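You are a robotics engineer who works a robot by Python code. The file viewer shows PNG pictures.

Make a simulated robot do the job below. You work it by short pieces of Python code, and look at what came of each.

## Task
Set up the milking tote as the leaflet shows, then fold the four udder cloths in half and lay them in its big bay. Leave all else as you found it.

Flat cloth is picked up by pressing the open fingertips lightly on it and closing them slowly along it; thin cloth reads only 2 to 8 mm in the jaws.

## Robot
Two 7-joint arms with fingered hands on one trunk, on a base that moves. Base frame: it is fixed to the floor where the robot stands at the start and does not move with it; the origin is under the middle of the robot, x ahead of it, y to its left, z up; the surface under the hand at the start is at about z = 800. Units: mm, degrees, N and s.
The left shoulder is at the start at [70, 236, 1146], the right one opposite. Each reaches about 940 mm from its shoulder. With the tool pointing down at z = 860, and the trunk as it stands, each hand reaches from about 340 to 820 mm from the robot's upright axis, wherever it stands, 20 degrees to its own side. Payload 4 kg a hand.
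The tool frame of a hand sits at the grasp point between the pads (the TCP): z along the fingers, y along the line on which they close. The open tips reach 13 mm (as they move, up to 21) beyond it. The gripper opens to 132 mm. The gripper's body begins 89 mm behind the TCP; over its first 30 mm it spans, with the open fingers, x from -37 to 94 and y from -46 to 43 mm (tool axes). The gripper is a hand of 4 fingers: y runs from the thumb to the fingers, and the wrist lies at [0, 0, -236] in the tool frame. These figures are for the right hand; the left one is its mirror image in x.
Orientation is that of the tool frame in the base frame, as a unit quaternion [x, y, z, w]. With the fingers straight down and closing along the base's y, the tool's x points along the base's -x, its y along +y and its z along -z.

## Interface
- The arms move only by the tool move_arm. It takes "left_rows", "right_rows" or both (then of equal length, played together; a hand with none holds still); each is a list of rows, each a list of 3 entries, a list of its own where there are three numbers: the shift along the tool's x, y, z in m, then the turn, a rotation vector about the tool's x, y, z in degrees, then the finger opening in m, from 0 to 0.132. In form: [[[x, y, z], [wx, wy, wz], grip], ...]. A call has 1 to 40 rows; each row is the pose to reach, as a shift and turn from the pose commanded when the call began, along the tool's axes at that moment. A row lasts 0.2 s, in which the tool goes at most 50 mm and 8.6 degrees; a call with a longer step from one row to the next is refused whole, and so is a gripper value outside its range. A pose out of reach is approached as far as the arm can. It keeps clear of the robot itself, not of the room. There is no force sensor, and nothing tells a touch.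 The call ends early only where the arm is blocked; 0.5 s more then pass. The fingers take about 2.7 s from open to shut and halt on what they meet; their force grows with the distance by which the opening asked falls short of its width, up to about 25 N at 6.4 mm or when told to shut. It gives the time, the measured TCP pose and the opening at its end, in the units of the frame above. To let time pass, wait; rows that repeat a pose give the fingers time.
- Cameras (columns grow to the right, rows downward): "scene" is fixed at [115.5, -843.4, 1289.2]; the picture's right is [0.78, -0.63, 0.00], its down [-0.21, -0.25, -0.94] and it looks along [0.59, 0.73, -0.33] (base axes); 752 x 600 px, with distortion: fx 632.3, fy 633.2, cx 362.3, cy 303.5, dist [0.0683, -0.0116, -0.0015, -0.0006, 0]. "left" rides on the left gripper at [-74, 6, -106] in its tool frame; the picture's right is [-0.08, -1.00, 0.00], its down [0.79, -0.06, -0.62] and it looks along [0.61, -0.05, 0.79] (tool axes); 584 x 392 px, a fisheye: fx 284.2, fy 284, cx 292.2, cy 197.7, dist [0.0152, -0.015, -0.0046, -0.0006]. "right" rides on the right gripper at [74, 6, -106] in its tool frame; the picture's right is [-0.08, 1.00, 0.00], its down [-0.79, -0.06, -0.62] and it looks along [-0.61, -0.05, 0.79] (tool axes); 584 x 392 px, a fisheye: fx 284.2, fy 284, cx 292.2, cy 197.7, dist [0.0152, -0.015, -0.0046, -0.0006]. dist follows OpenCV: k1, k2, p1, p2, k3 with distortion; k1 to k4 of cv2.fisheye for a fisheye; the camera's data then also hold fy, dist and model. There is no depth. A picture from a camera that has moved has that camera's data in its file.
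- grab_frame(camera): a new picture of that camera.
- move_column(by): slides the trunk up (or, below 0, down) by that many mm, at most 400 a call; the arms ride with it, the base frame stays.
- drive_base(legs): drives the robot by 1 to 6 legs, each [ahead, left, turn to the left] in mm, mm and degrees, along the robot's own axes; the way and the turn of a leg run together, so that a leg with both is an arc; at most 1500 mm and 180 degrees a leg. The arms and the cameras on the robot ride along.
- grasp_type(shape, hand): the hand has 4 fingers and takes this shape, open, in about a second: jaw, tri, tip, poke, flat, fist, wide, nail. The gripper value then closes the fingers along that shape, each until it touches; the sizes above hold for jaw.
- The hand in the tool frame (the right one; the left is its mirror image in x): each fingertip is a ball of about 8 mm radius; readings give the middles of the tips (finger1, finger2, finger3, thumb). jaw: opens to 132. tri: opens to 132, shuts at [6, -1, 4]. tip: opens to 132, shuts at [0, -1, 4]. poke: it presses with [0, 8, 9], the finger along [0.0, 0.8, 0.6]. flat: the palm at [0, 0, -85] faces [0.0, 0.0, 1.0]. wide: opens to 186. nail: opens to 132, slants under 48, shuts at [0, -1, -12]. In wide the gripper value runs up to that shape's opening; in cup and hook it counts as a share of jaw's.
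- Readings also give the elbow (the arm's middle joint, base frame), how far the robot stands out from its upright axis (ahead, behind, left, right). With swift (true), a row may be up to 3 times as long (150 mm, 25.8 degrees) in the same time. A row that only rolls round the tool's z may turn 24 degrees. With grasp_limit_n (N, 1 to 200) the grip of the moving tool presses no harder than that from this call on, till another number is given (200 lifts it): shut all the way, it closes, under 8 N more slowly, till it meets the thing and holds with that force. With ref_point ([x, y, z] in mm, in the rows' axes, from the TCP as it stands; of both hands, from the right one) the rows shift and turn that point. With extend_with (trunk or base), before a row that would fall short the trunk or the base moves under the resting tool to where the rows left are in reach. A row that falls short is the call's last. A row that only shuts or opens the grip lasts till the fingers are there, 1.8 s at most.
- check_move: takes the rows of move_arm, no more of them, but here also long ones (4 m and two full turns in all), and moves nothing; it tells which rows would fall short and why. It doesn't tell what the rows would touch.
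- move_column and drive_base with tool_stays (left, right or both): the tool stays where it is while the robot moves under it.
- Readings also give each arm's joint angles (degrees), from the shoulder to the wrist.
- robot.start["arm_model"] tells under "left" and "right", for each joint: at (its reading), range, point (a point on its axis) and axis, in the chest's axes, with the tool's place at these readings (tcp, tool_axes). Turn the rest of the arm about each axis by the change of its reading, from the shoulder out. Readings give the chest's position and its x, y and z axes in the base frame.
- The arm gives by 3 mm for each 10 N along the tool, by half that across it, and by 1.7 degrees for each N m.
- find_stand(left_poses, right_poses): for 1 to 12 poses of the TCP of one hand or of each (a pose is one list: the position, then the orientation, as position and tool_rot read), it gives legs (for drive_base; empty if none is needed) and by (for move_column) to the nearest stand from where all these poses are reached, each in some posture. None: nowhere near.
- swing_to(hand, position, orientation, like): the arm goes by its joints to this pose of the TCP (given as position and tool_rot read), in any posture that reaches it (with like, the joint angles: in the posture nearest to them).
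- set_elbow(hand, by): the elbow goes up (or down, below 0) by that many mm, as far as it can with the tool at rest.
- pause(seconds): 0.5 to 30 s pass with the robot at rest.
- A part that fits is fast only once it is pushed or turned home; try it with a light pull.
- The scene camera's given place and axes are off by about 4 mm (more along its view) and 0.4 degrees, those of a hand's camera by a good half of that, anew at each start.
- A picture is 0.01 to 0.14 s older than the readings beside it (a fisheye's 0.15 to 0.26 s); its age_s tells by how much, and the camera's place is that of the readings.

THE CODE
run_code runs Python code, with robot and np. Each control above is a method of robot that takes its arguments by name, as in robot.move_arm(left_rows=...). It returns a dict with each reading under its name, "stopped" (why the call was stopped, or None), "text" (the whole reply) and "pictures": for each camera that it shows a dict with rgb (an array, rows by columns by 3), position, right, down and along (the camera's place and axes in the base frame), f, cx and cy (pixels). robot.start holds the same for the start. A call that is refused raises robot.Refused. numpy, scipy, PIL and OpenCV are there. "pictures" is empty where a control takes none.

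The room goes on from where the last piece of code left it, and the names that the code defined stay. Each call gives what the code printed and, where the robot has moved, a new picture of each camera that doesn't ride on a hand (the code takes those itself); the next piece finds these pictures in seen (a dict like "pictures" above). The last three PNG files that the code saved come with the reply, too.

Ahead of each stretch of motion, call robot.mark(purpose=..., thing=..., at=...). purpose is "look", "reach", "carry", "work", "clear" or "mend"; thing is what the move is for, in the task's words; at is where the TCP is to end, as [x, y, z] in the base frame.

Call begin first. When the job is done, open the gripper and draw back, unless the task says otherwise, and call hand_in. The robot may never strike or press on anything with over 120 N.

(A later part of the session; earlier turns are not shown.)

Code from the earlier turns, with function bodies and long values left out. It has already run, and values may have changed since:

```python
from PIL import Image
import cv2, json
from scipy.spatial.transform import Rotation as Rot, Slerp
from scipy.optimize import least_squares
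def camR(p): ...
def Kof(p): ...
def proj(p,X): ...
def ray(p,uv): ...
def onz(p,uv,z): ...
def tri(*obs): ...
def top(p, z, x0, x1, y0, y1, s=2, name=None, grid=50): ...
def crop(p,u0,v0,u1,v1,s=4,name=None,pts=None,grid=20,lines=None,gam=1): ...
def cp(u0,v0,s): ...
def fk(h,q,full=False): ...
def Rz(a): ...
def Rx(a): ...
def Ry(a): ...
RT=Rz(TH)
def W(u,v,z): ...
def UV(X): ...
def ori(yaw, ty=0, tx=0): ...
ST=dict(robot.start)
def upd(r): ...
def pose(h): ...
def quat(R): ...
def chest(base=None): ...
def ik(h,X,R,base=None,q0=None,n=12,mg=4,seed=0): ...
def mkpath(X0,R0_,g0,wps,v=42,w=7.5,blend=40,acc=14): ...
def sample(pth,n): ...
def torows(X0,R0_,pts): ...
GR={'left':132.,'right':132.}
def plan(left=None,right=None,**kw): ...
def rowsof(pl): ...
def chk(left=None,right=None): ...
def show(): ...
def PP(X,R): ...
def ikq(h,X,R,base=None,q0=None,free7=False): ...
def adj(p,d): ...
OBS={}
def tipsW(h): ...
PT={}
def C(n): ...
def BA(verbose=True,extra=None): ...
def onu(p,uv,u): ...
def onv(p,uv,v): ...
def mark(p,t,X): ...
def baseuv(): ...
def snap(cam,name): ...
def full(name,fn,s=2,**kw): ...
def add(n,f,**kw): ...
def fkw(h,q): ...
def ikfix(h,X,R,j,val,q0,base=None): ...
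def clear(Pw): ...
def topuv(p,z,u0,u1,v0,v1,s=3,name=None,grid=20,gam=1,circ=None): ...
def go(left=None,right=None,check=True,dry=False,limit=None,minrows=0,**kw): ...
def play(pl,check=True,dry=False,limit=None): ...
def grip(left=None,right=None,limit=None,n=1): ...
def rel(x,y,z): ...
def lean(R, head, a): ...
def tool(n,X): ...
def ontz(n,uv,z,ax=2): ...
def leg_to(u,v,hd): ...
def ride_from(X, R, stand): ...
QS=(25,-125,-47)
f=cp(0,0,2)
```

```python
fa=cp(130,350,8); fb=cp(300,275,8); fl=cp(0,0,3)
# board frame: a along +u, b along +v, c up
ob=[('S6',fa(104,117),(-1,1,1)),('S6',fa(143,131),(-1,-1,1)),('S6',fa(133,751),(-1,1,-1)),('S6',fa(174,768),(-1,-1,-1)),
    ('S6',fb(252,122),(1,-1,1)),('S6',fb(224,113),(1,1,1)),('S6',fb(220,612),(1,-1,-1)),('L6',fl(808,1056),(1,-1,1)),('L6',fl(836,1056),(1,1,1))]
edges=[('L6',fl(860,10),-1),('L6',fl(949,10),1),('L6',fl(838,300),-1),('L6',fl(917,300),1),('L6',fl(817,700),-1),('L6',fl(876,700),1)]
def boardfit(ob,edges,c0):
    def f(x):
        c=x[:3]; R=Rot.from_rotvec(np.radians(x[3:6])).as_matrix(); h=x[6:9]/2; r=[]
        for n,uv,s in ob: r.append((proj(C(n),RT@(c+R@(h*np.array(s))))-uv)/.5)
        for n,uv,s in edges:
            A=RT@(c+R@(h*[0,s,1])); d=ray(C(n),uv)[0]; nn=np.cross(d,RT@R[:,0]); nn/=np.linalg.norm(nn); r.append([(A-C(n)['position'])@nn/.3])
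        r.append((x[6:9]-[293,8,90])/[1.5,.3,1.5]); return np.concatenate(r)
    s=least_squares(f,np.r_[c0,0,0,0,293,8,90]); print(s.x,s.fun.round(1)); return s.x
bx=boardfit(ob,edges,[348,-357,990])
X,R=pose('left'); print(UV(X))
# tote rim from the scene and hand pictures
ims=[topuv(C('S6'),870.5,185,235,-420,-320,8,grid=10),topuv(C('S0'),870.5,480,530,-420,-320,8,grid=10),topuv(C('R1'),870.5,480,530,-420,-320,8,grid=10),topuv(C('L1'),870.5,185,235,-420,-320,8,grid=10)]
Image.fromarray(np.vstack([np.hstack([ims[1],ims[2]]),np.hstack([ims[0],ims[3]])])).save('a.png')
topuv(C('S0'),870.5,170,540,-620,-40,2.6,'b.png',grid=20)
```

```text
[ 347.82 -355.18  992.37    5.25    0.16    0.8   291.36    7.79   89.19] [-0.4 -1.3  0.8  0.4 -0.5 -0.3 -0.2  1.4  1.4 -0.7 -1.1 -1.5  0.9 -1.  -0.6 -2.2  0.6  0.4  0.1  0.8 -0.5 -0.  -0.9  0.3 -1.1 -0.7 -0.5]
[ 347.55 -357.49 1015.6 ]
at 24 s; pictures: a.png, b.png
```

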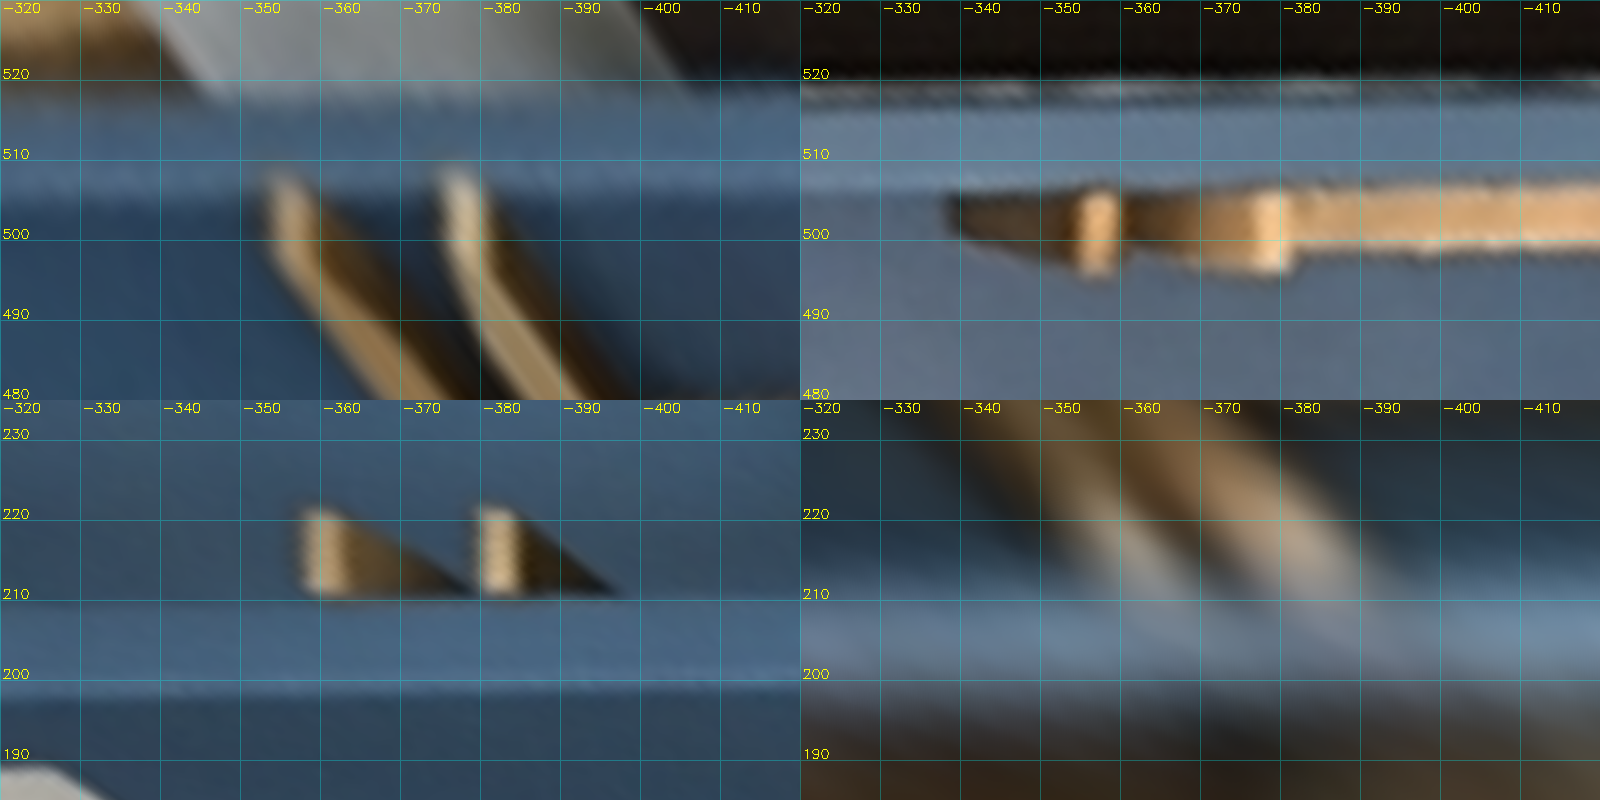

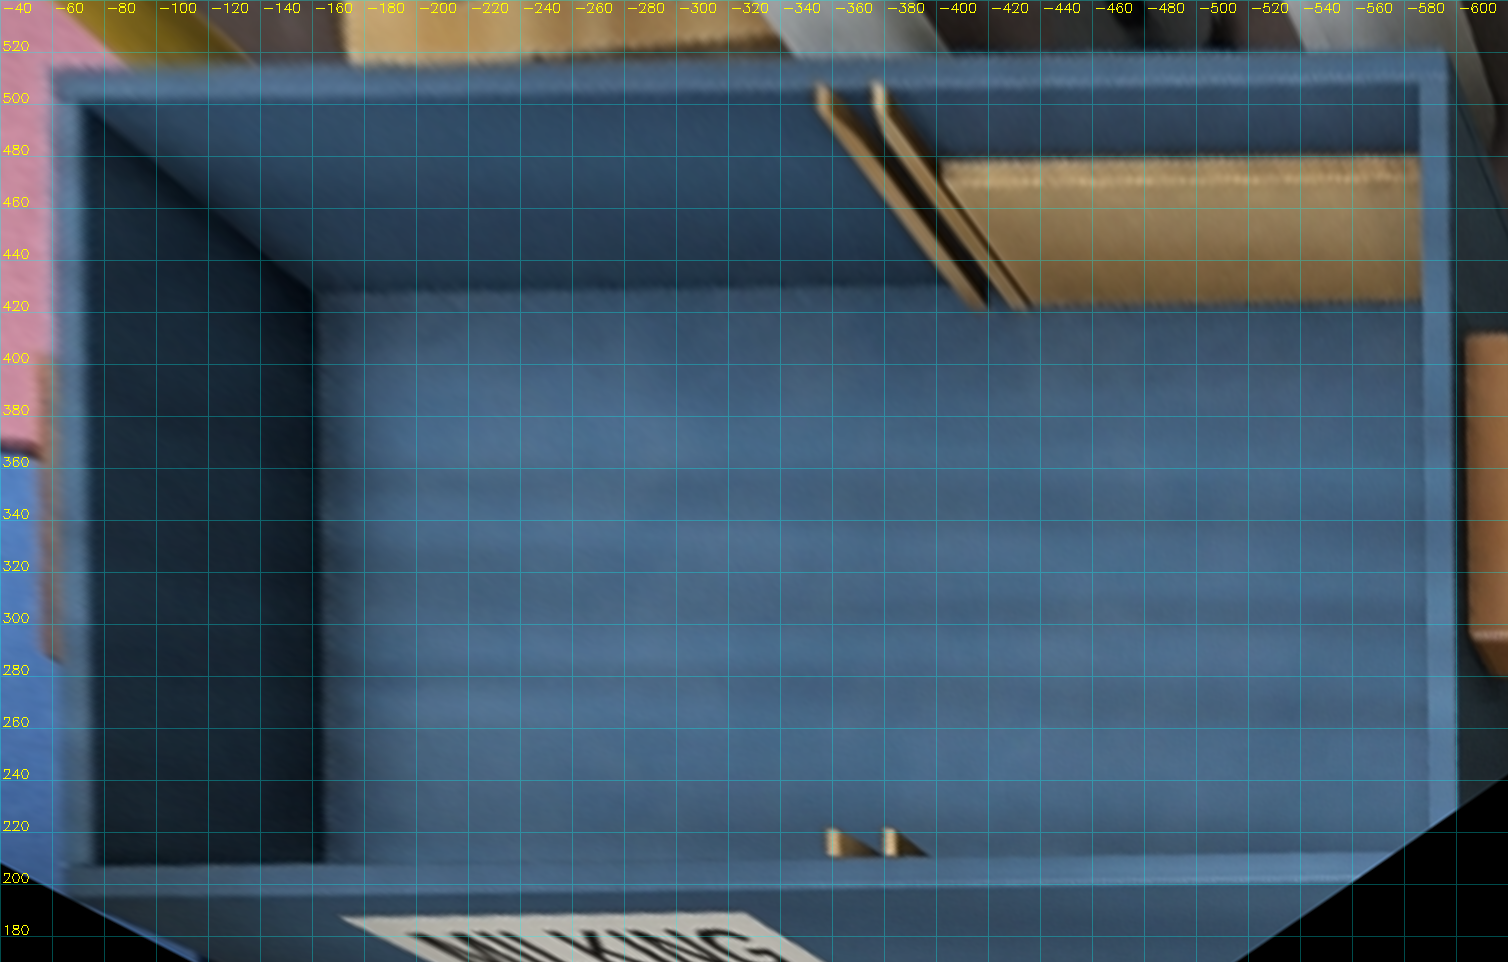

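```python
def hold(bx,h='left'):
    X,R=pose(h); Rb=RT@Rot.from_rotvec(np.radians(bx[3:6])).as_matrix(); return (RT@bx[:3]-X)@R,R.T@Rb
def toolfor(H,c,rot):
    Rb=RT@(Rot.from_rotvec(np.radians(rot)).as_matrix()); R=Rb@H[1].T; return W(*c)-R@H[0],R
H=hold(bx)
X1,R1_=toolfor(H,(358.6,-369.3,925),(0,0,.75)); print(UV(X1))
go(left=[(X1,R1_,0,22)]); show()
snap('left','L7'); snap('scene','S7')
def boxlines(c,rot,dim):
    R=Rot.from_rotvec(np.radians(rot)).as_matrix(); h=np.array(dim)/2
    P_=lambda s:RT@(np.array(c)+R@(h*np.array(s)))
    return [[P_(s) for s in[(-1,-1,z),(1,-1,z),(1,1,z),(-1,1,z),(-1,-1,z)]] for z in(-1,1)]+[[P_((a,b,-1)),P_((a,b,1))] for a in(-1,1) for b in(-1,1)]
crop(C('S7'),140,400,220,540,8,'a.png'); crop(C('S7'),300,315,370,450,8,'b.png'); crop(C('L7'),200,200,380,392,5,'c.png')
```

```text
[ 358.25 -369.48  948.34]
rows 5 stopped None
left uvz [ 361.4 -367.   949.1] yaw -179.3 z [ 0.   -0.09 -1.  ] grip 9.7 q [107.3, 25.7, -116.9, 125.7, -62.4, -2.7, 144.4] elbow [ 547. -161. 1379.]
right uvz [ -21.8 -742.3  974. ] yaw -57.9 z [ 0.39 -0.47 -0.79] grip 132.0 q [118.6, 115.1, -125.3, 135.2, -53.8, -28.1, 22.6] elbow [-411. -482. 1219.]
base uv [  18.45 -122.58] hd -47.2 chest z 1295.0 t 26.2 stopped None
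at 26 s; pictures: scene, a.png, b.png, c.png
```

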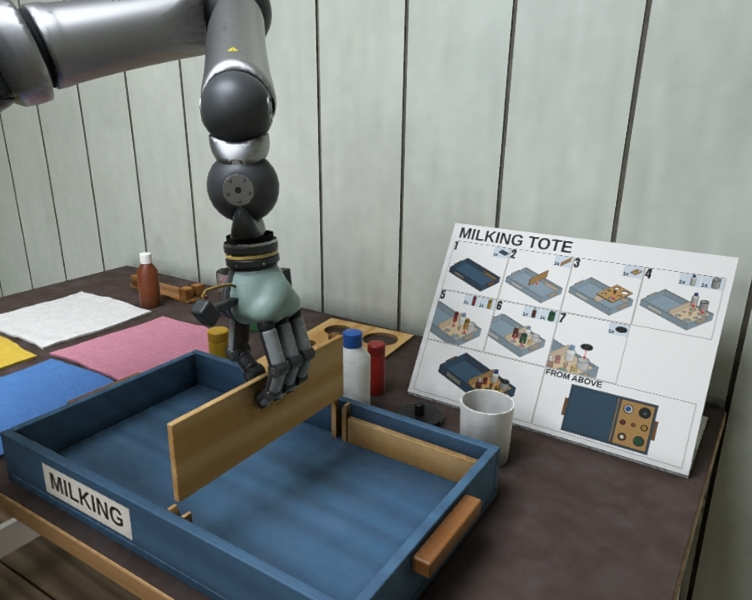

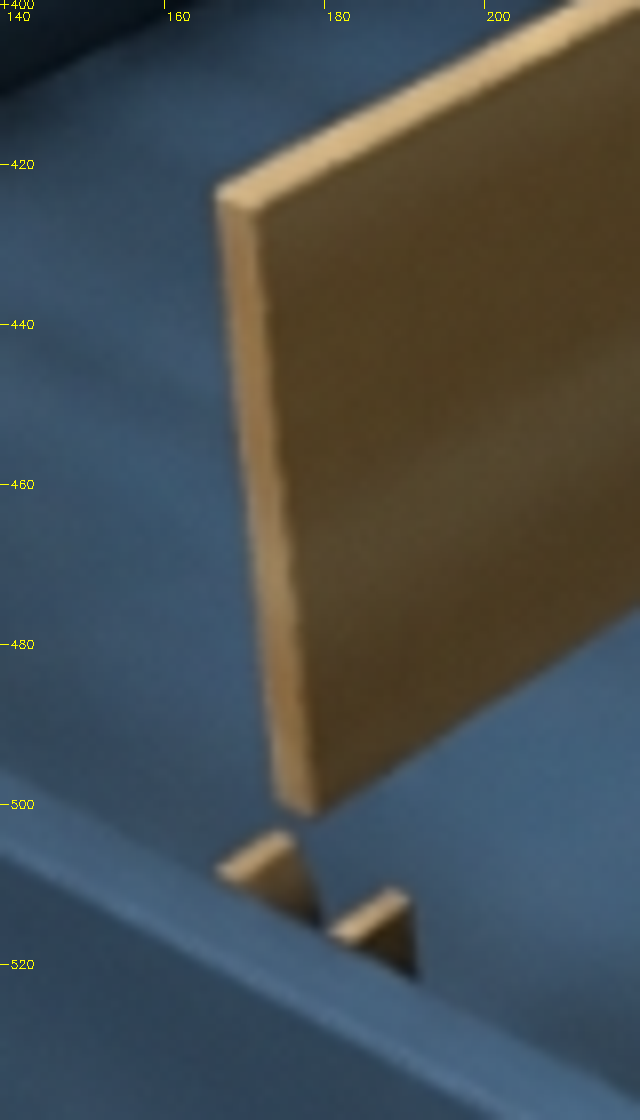

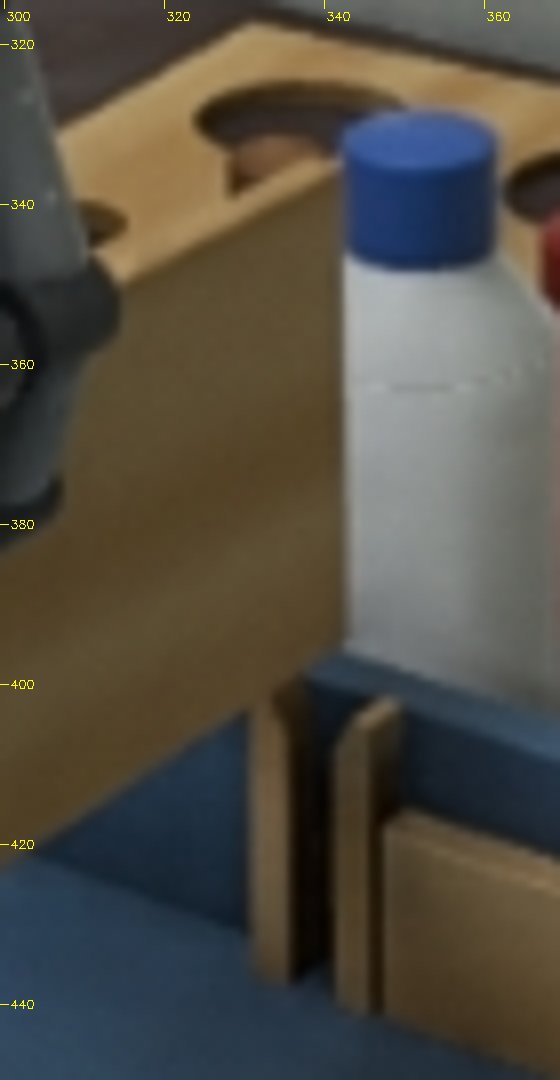

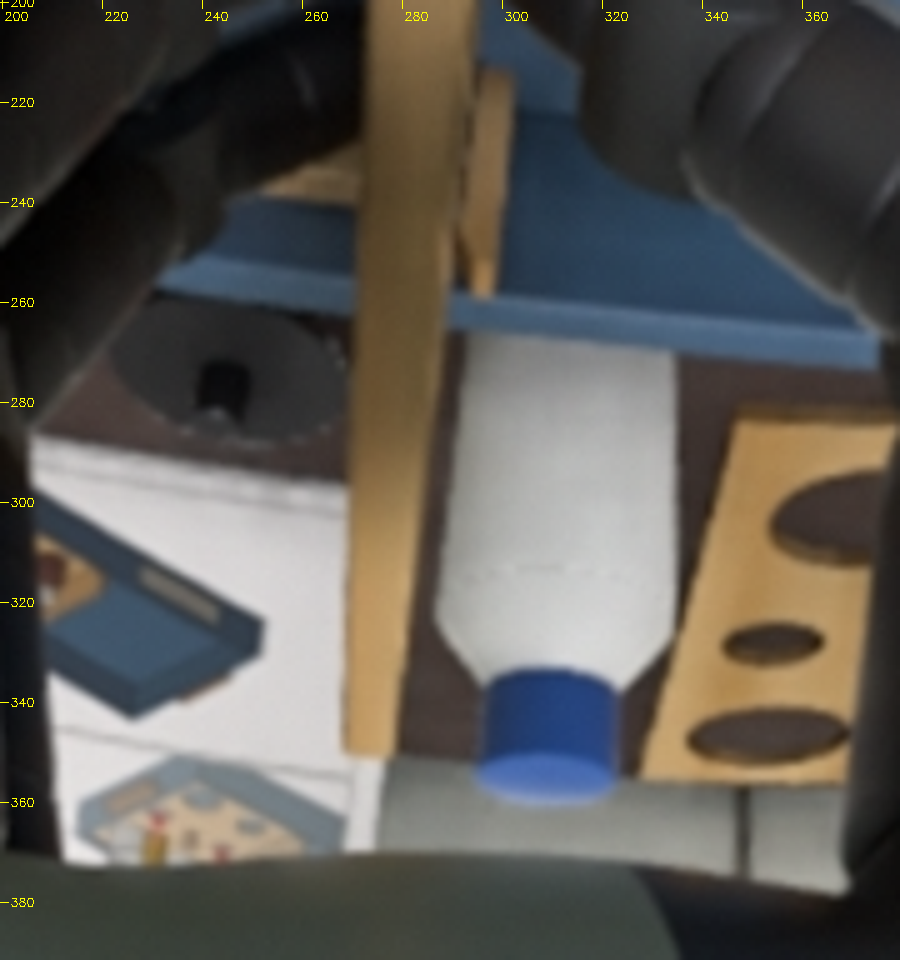

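```python
fa=cp(140,400,8); fb=cp(300,315,8); fl=cp(0,0,3); fc=cp(200,200,5)
ob=[('S7',fa(215,194),(-1,1,1)),('S7',fa(254,211),(-1,-1,1)),('S7',fa(277,801),(-1,1,-1)),('S7',fa(315,820),(-1,-1,-1)),
    ('S7',fb(344,166),(1,-1,1)),('S7',fb(347,648),(1,-1,-1)),('L7',fc(343,753),(1,-1,1)),('L7',fc(392,756),(1,1,1))]
edges=[('L7',)+e[1:] for e in edges]
bx7=boardfit(ob,edges,[358,-369,925])
X,R=pose('left'); print('pred from hand',UV(X+R@H[0]))
print('rib1 seen',UV(onz(C('L7'),fc(483,297),871)),UV(PT['rib1 top']), 'cap',UV(onz(C('L7'),fc(548,778),939.9)),UV(PT['blue cap']))
r=robot.grab_frame(camera='left'); print(r['text'])
```

```text
[ 361.43 -367.02  924.31   -0.11    0.06    0.6   290.03    7.93   89.03] [-0.5 -0.7  0.6 -0.4 -0.8  0.5  0.1  1.   0.6  0.7  0.6 -1.4 -0.1 -0.8  0.6  0.7  0.   0.4 -0.4 -0.2 -0.3  0.6 -2.  -0.2 -0.6]
pred from hand [ 361.79 -366.91  925.76]
rib1 seen [ 506.42 -355.94  871.  ] [ 505.43 -356.55  871.14] cap [ 582.63 -328.5   939.9 ] [ 583.46 -329.33  939.89]
taken
at 26 s; pictures: none, as the robot has not moved
```

```python
X,R=pose('left')
go(left=[(X+W(-2.8,-2.3,-5),Rz(.15)@R,0)],minrows=2); show(); print(UV(pose('left')[0]-X))
```

```text
rows 2 stopped None
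left uvz [ 359.  -370.   943.2] yaw -179.3 z [ 0.   -0.09 -1.  ] grip 9.7 q [106.5, 24.9, -117.1, 125.0, -62.2, -3.4, 144.6] elbow [ 541. -162. 1375.]
right uvz [ -22.6 -740.8  976. ] yaw -57.9 z [ 0.39 -0.47 -0.79] grip 132.0 q [118.6, 115.1, -125.3, 135.2, -53.8, -28.1, 22.6] elbow [-411. -482. 1219.]
base uv [  18.45 -122.58] hd -47.2 chest z 1295.0 t 27.0 stopped None
[-2.44 -2.93 -5.9 ]
at 27 s; pictures: scene
```

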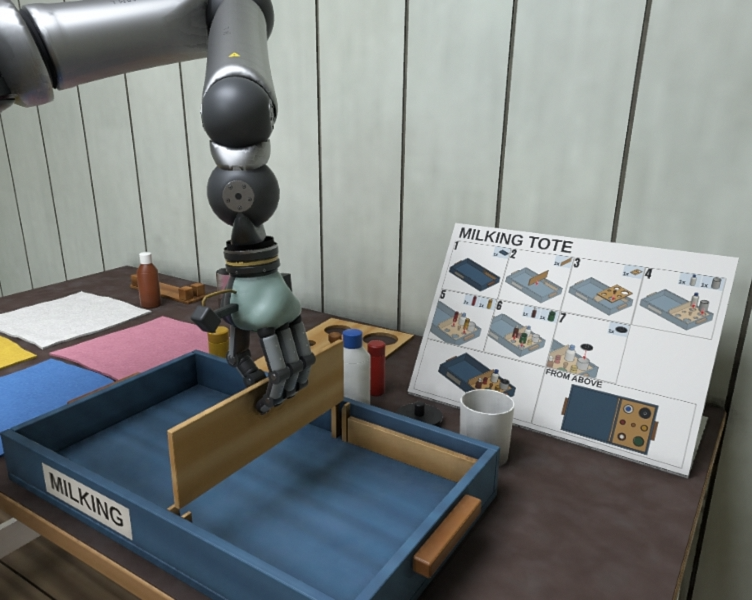

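```python
snap('left','L8'); snap('scene','S8')
L_=boxlines((358.6,-369.3,918.6),(0,0,.75),(291,8,89.2))
a=crop(C('S8'),150,470,210,540,12,lines=L_); b=crop(C('S8'),315,370,375,440,12,lines=L_)
Image.fromarray(np.hstack([a,b])).save('a.png')
a=crop(C('S8'),150,470,210,540,12); b=crop(C('S8'),315,370,375,440,12)
Image.fromarray(np.hstack([a,b])).save('b.png')
```

```text
at 27 s; pictures: a.png, b.png
```

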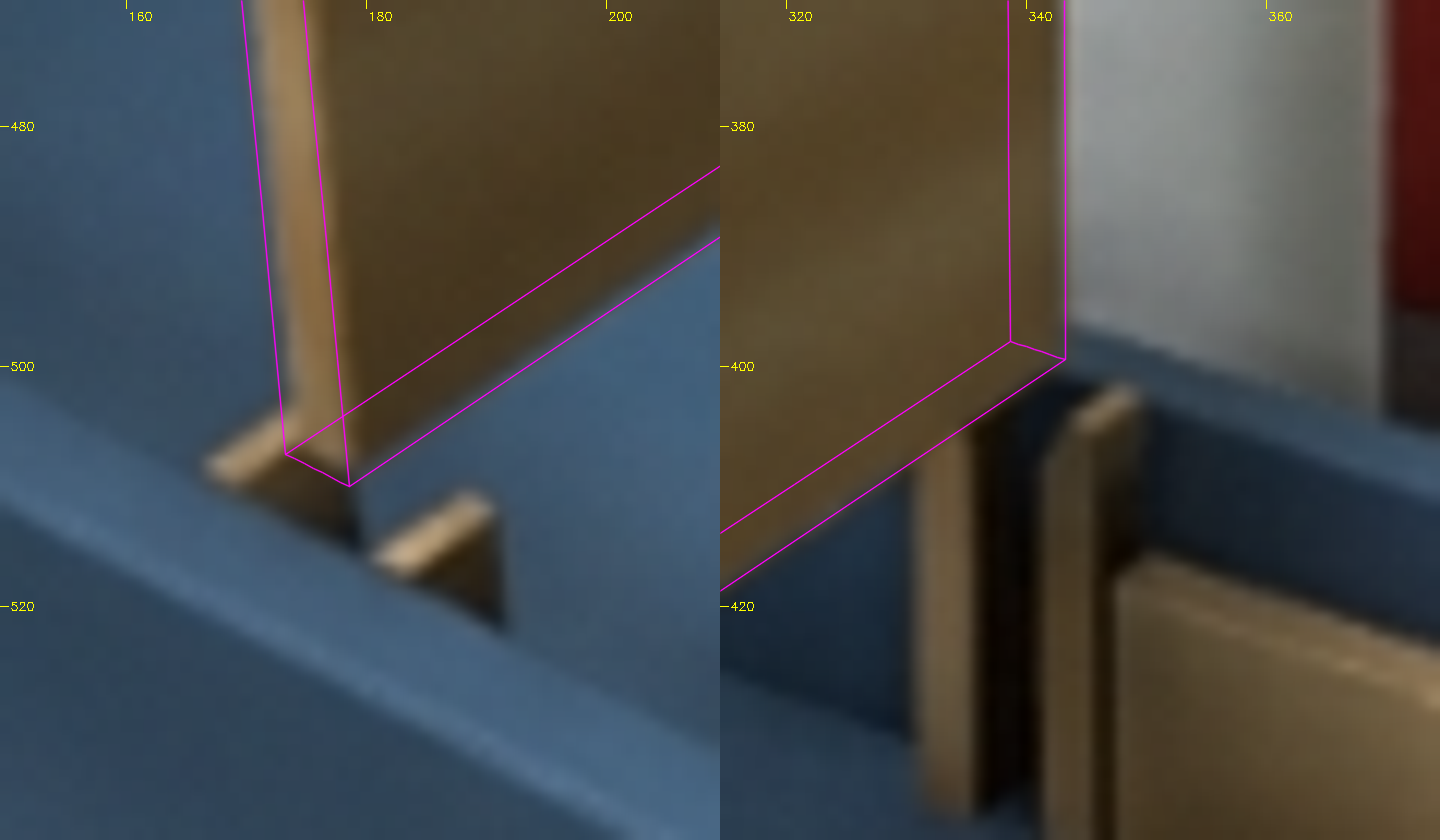

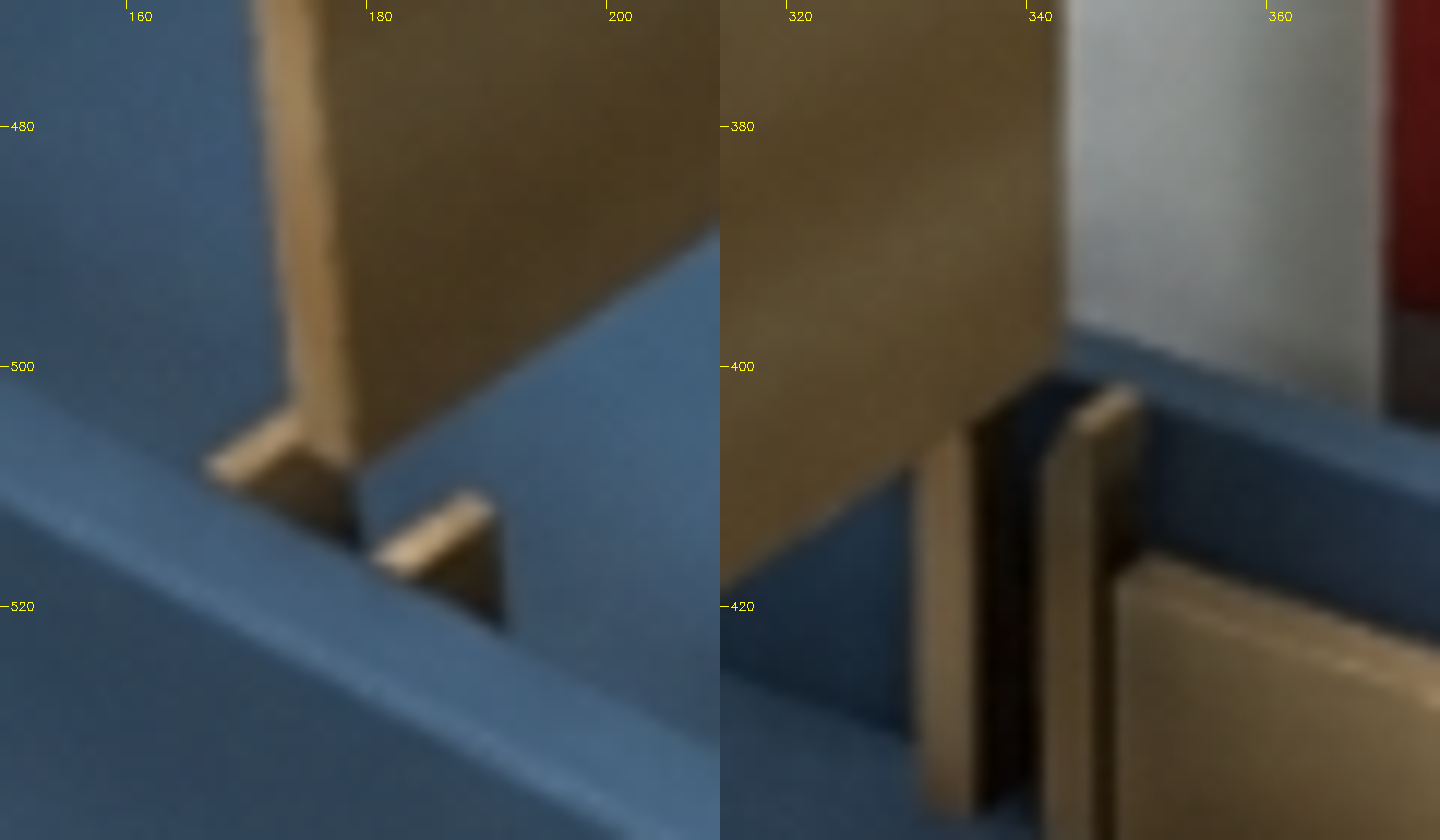

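```python
X,R=pose('left')
go(left=[(X+W(-.3,0,-62.5),R,0,10)]); show()
snap('left','L9'); snap('scene','S9'); full('L9','a.png')
crop(C('S9'),140,350,400,560,5,'b.png',lines=boxlines((358.6,-369.3,857.6),(0,0,.75),(291,8,89.2)))
```

```text
rows 7 stopped None
left uvz [ 357.4 -368.2  881.8] yaw -179.3 z [ 0.   -0.09 -1.  ] grip 9.7 q [99.2, 22.9, -121.6, 120.4, -58.1, -10.5, 140.9] elbow [ 547. -180. 1336.]
right uvz [ -22.6 -740.8  975.9] yaw -57.9 z [ 0.39 -0.47 -0.79] grip 132.0 q [118.6, 115.1, -125.2, 135.2, -53.9, -28.1, 22.6] elbow [-411. -482. 1219.]
base uv [  18.42 -122.68] hd -47.2 chest z 1294.7 t 28.7 stopped None
at 29 s; pictures: scene, a.png, b.png
```

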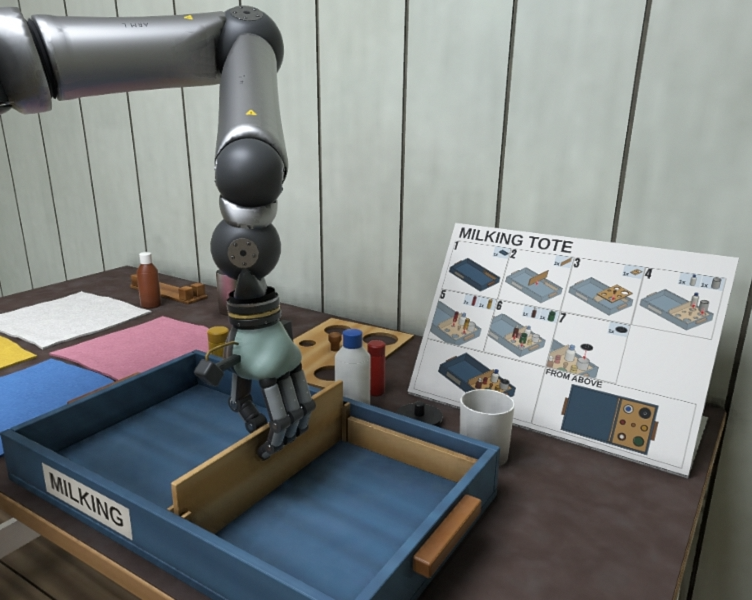

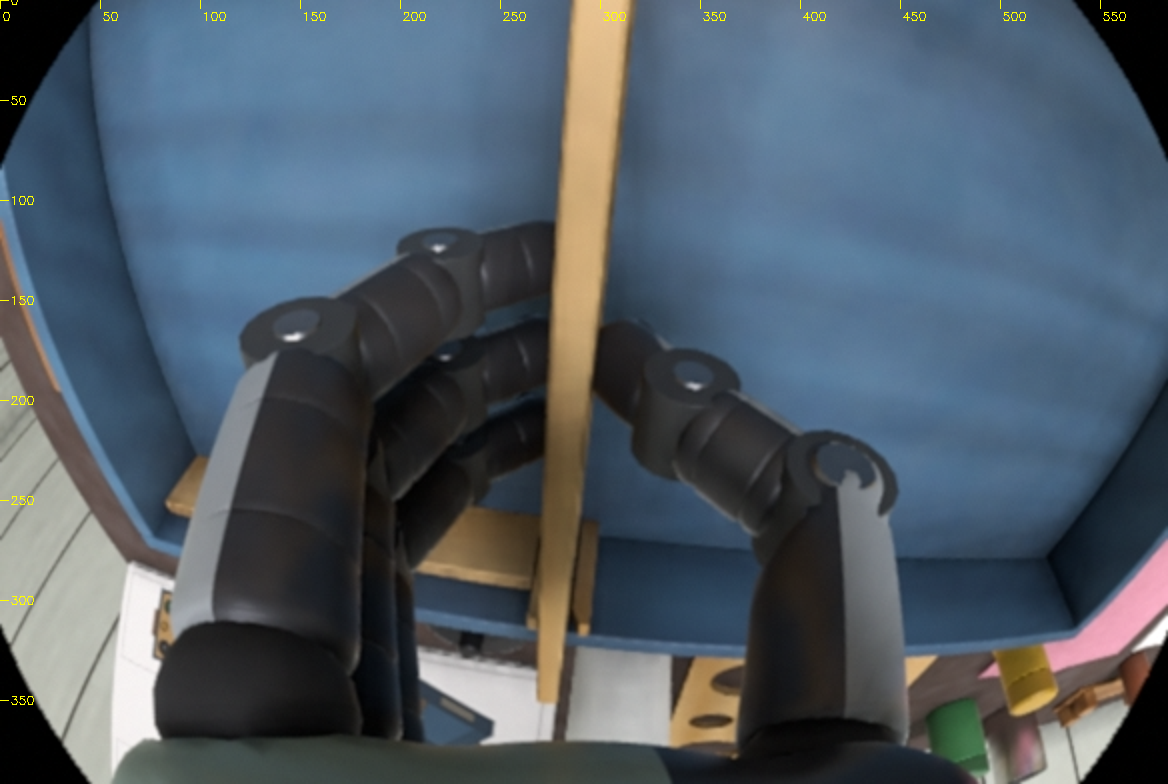

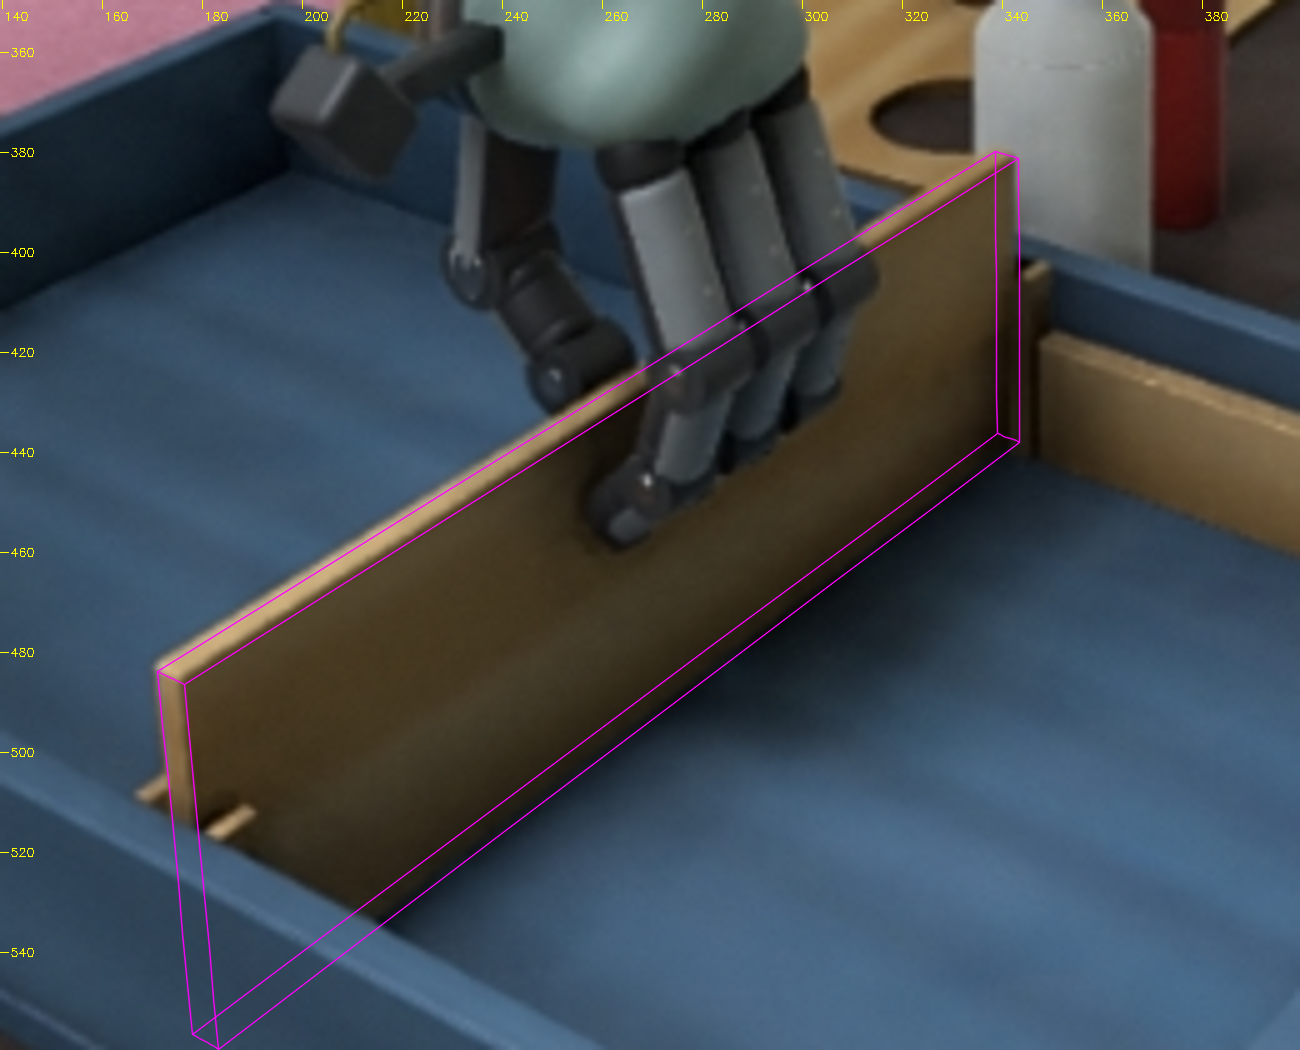

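```python
def edgefit(p,z,c0,r0,inner_dark=True,arc=(0,360),rs=6):
    # fit a circle at height z to the strongest radial edge
    A=np.radians(np.arange(arc[0],arc[1],4)); rr=np.arange(r0-rs,r0+rs,.1); c=np.array(c0,float)
    img=p['rgb'].astype(np.float32)
    G=np.stack([c[0]+np.outer(np.cos(A),rr),c[1]+np.outer(np.sin(A),rr),np.full((len(A),len(rr)),z)],-1)
    uv=proj(p,G@RT.T).astype(np.float32); I=cv2.remap(img,uv[...,0],uv[...,1],cv2.INTER_CUBIC)
    from scipy.ndimage import gaussian_filter1d
    D=gaussian_filter1d(I,5,axis=1,order=1,mode='nearest'); g=np.linalg.norm(D,axis=2) if inner_dark is None else D.sum(2)*(1 if inner_dark else -1)
    k=g.argmax(1); Pn=G[np.arange(len(A)),k,:2]
    s=least_squares(lambda x:np.linalg.norm(Pn-x[:2],axis=1)-x[2],np.r_[c,r0],loss='cauchy',f_scale=.4)
    return s.x,float(np.median(abs(s.fun)))
HO={'NL':(665,-121,24.5),'NR':(674,-220,32),'ML':(755,-98,16),'MR':(766.5,-226.5,19),'FR':(856,-204,35),'FL':(848,-110,28)}
for k,(u,v,r) in HO.items():
    print(k,[(n,)+tuple(np.round(a,1).tolist() if not isinstance(a,float) else round(a,2) for a in edgefit(C(n),809,(u,v),r)) for n in('R0','R1','S1')])
a=topuv(C('R1'),809,590,930,-300,-30,2.7); b=topuv(C('S1'),809,590,930,-300,-30,2.7)
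Image.fromarray(np.hstack([a,b])).save('a.png')
def cyl(u,v,prof):
    A=np.radians(np.arange(0,361,15)); return [[W(u+r*np.cos(a),v+r*np.sin(a),z) for a in A] for z,r in prof]
kn=cyl(761,-163.3,[(809,8),(824,8),(831,11),(839,10)])
Image.fromarray(np.hstack([crop(C('S1'),315,322,355,362,16,lines=kn),crop(C('R0'),360,210,400,250,16,lines=kn)])).save('b.png')
```

```text
NL [('R0', [665.5, -121.3, 24.8], 0.15), ('R1', [664.6, -121.3, 24.7], 0.14), ('S1', [664.6, -121.2, 24.4], 0.4)]
NR [('R0', [674.2, -221.0, 31.8], 0.2), ('R1', [673.5, -221.0, 31.7], 0.19), ('S1', [673.6, -219.9, 31.0], 0.65)]
ML [('R0', [755.9, -98.4, 17.0], 0.44), ('R1', [754.8, -98.7, 16.7], 0.17), ('S1', [755.3, -98.4, 16.6], 0.26)]
MR [('R0', [767.5, -227.4, 19.7], 0.32), ('R1', [766.5, -227.4, 19.6], 0.22), ('S1', [765.3, -228.1, 15.8], 1.64)]
FR [('R0', [858.0, -205.1, 35.6], 0.39), ('R1', [857.1, -204.8, 35.6], 0.29), ('S1', [857.4, -203.8, 35.3], 0.51)]
FL [('R0', [849.6, -105.3, 28.8], 0.52), ('R1', [847.7, -105.1, 28.4], 0.27), ('S1', [847.5, -105.1, 28.4], 0.82)]
at 29 s; pictures: a.png, b.png
```

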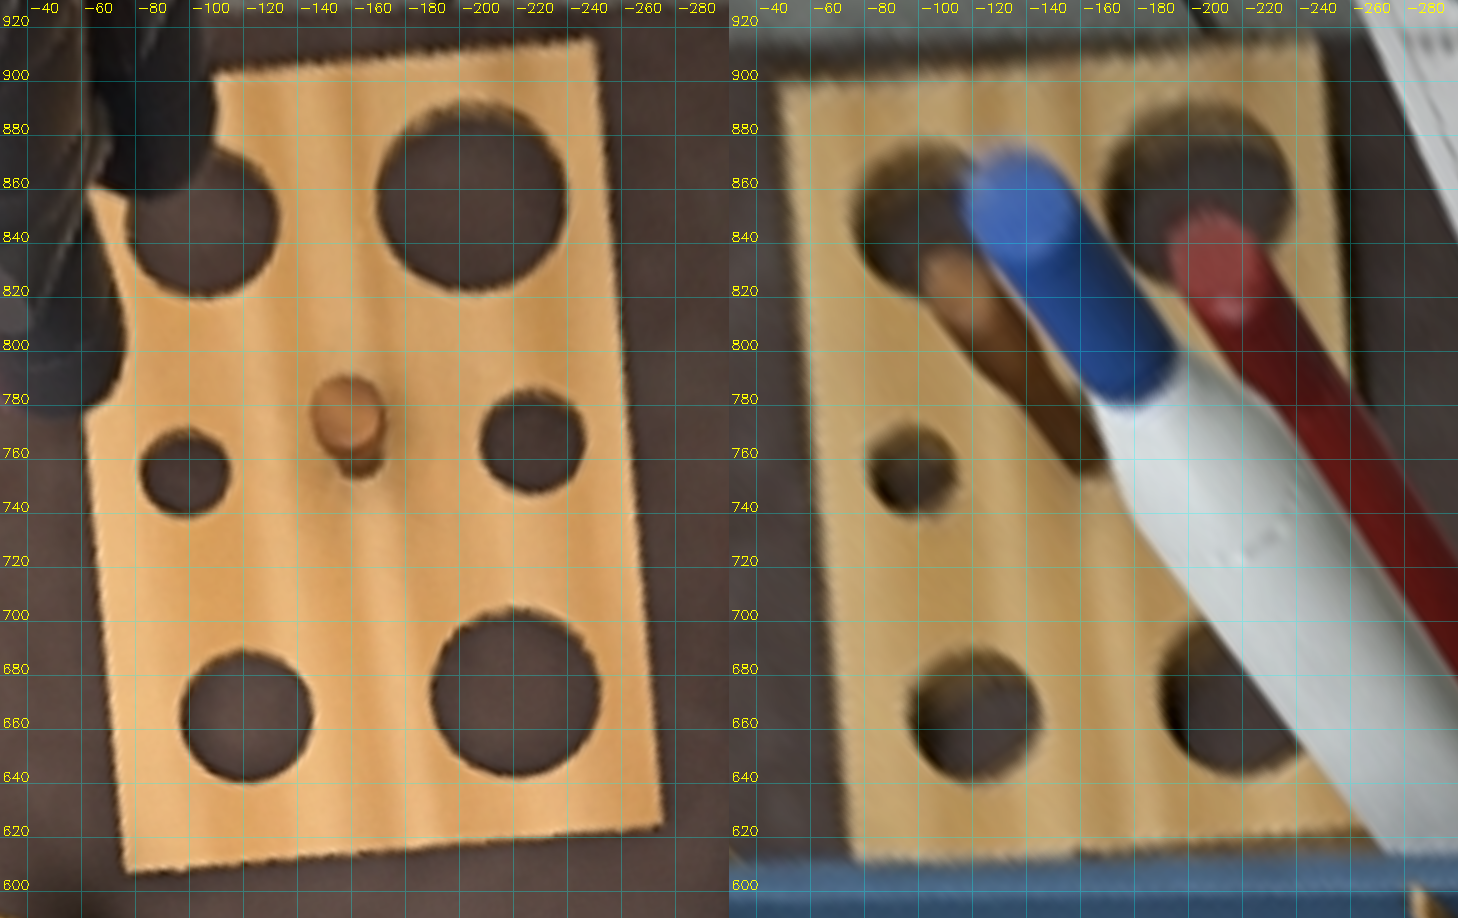

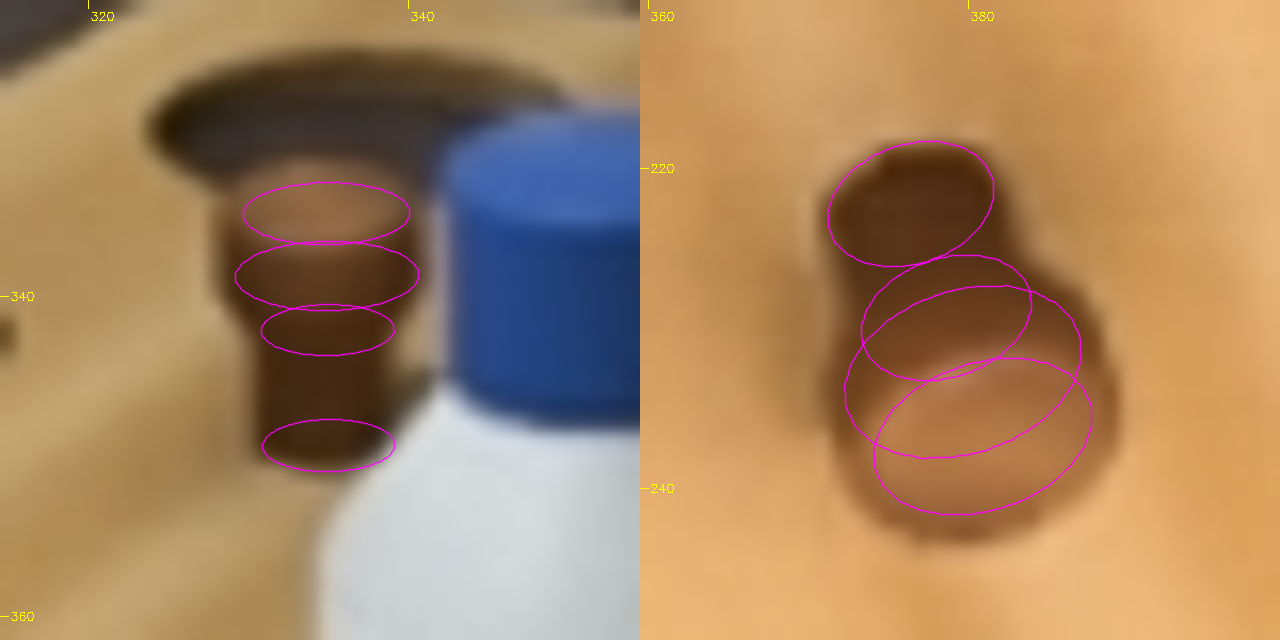

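```python
CMD={}
def cmd(h): return CMD.get(h,pose(h))
def rowsof(pl): return {h+'_rows':torows(*cmd(h),p) for h,p in pl.items()}
def plan(left=None,right=None,minrows=0,**kw):
    P_={h:mkpath(*cmd(h),GR[h],w,**kw) for h,w in(('left',left),('right',right)) if w}
    n=max(int(np.ceil(max(p[0][-1] for p in P_.values()))),minrows)
    return {h:sample(p,n) for h,p in P_.items()}
def play(pl,check=True,dry=False,limit=None,K=.35):
    n=len(next(iter(pl.values()))); assert n<=40,n
    rows=rowsof(pl)
    if check or dry:
        t=robot.check_move(**rows)['text']; bad='every row is in reach' not in t
        if bad or dry:
            print('rows',n,t[:600])
            if bad and not dry: raise RuntimeError('not reachable')
            return not bad
    if limit: rows['grasp_limit_n']=limit
    r=upd(robot.move_arm(**rows))
    for h in pl:
        GR[h]=float(pl[h][-1][2]); Xt,Rt=pl[h][-1][:2]; Xm,Rm=pose(h); e=Rot.from_matrix(Rm@Rt.T).as_rotvec()
        k=1 if r['stopped'] else K
        CMD[h]=(Xt+k*(Xm-Xt),Rot.from_rotvec(k*e).as_matrix()@Rt)
        print(h,'rows',n,'err',UV(Xm-Xt).round(1),UV(np.degrees(e)).round(2),'stopped',r['stopped'])
    if r['stopped']: print(r['text'])
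    return r
def go(left=None,right=None,check=True,dry=False,limit=None,K=.35,**kw): return play(plan(left,right,**kw),check,dry,limit,K)
def drive(legs,**kw):
    r=upd(robot.drive_base(legs=legs,**kw)); CMD.clear(); return r
def cat(*pls):
    return {h:sum([p[h] for p in pls],[]) for h in pls[0]}
def seg(X0,R0_,g0,wps,minrows=0,**kw):
    p=mkpath(X0,R0_,g0,wps,**kw); return sample(p,max(int(np.ceil(p[0][-1])),minrows))
X,R=pose('left')
mark('work','divider',X-[0,0,2.5])
play({'left':[(X-[0,0,2.5],R,0)]},check=False,K=0); show()
mark('clear','divider',X+[0,0,70])
grip(left=36)
Rk=Rz(4.25)@R; Xk=W(761,-163,823.7)-Rk@np.array([0,-.5,2.8]); print(UV(Xk))
mark('reach','rack plate',Xk)
go(left=[(X+[0,0,60],R,42),(W(540,-225,965),Rk,44),(Xk+W(-8,0,75),Rk,44),(Xk+[0,0,40],Rk,42,25),(Xk,Rk,42,14)]); show()
snap('left','L10'); snap('scene','S10'); full('L10','a.png'); print(ST['left_fingertips'])
crop(C('S10'),140,290,400,560,5,'b.png',lines=boxlines((358.6,-369.3,857.6),(0,0,.75),(291,8,89.2)))
```

```text
left rows 1 err [ 0.8 -0.8  1.2] [-0.13 -0.1   0.  ] stopped None
left uvz [ 358.2 -369.   880.5] yaw -179.3 z [ 0.01 -0.09 -1.  ] grip 9.7 q [99.1, 22.8, -121.6, 120.3, -58.1, -10.7, 140.8] elbow [ 545. -179. 1332.]
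right uvz [ -22.8 -740.4  976.2] yaw -57.9 z [ 0.39 -0.47 -0.79] grip 132.0 q [118.6, 115.1, -125.2, 135.2, -53.9, -28.1, 22.6] elbow [-411. -482. 1219.]
base uv [  18.55 -122.61] hd -47.2 chest z 1294.9 t 29.1 stopped None
left grip 35.5 [[-22.4, 26.4, 4.7], [-0.1, 26.6, 5.3], [23.1, 25.8, 5.2], [0.2, -27.4, 2.1]]
[ 761.01 -163.24  826.53]
left rows 19 err [ 0.8  1.5 -0.8] [-0.02  0.2   0.06] stopped None
left uvz [ 761.8 -161.8  825.7] yaw -175.0 z [ 0.01 -0.09 -1.  ] grip 42.0 q [90.2, 61.1, -123.1, 73.1, -53.3, 11.3, 67.6] elbow [ 585.   44. 1279.]
right uvz [ -21.5 -739.3  976.2] yaw -57.9 z [ 0.39 -0.47 -0.79] grip 132.0 q [118.6, 115.1, -125.3, 135.1, -53.8, -28.1, 22.5] elbow [-411. -482. 1219.]
base uv [  18.45 -122.58] hd -47.2 chest z 1295.4 t 34.9 stopped None
[[-23.4, 29.5, 4.9], [-0.3, 28.8, 5.0], [22.9, 28.6, 4.7], [0.3, -30.4, 2.3]]
at 35 s; pictures: scene, a.png, b.png
```

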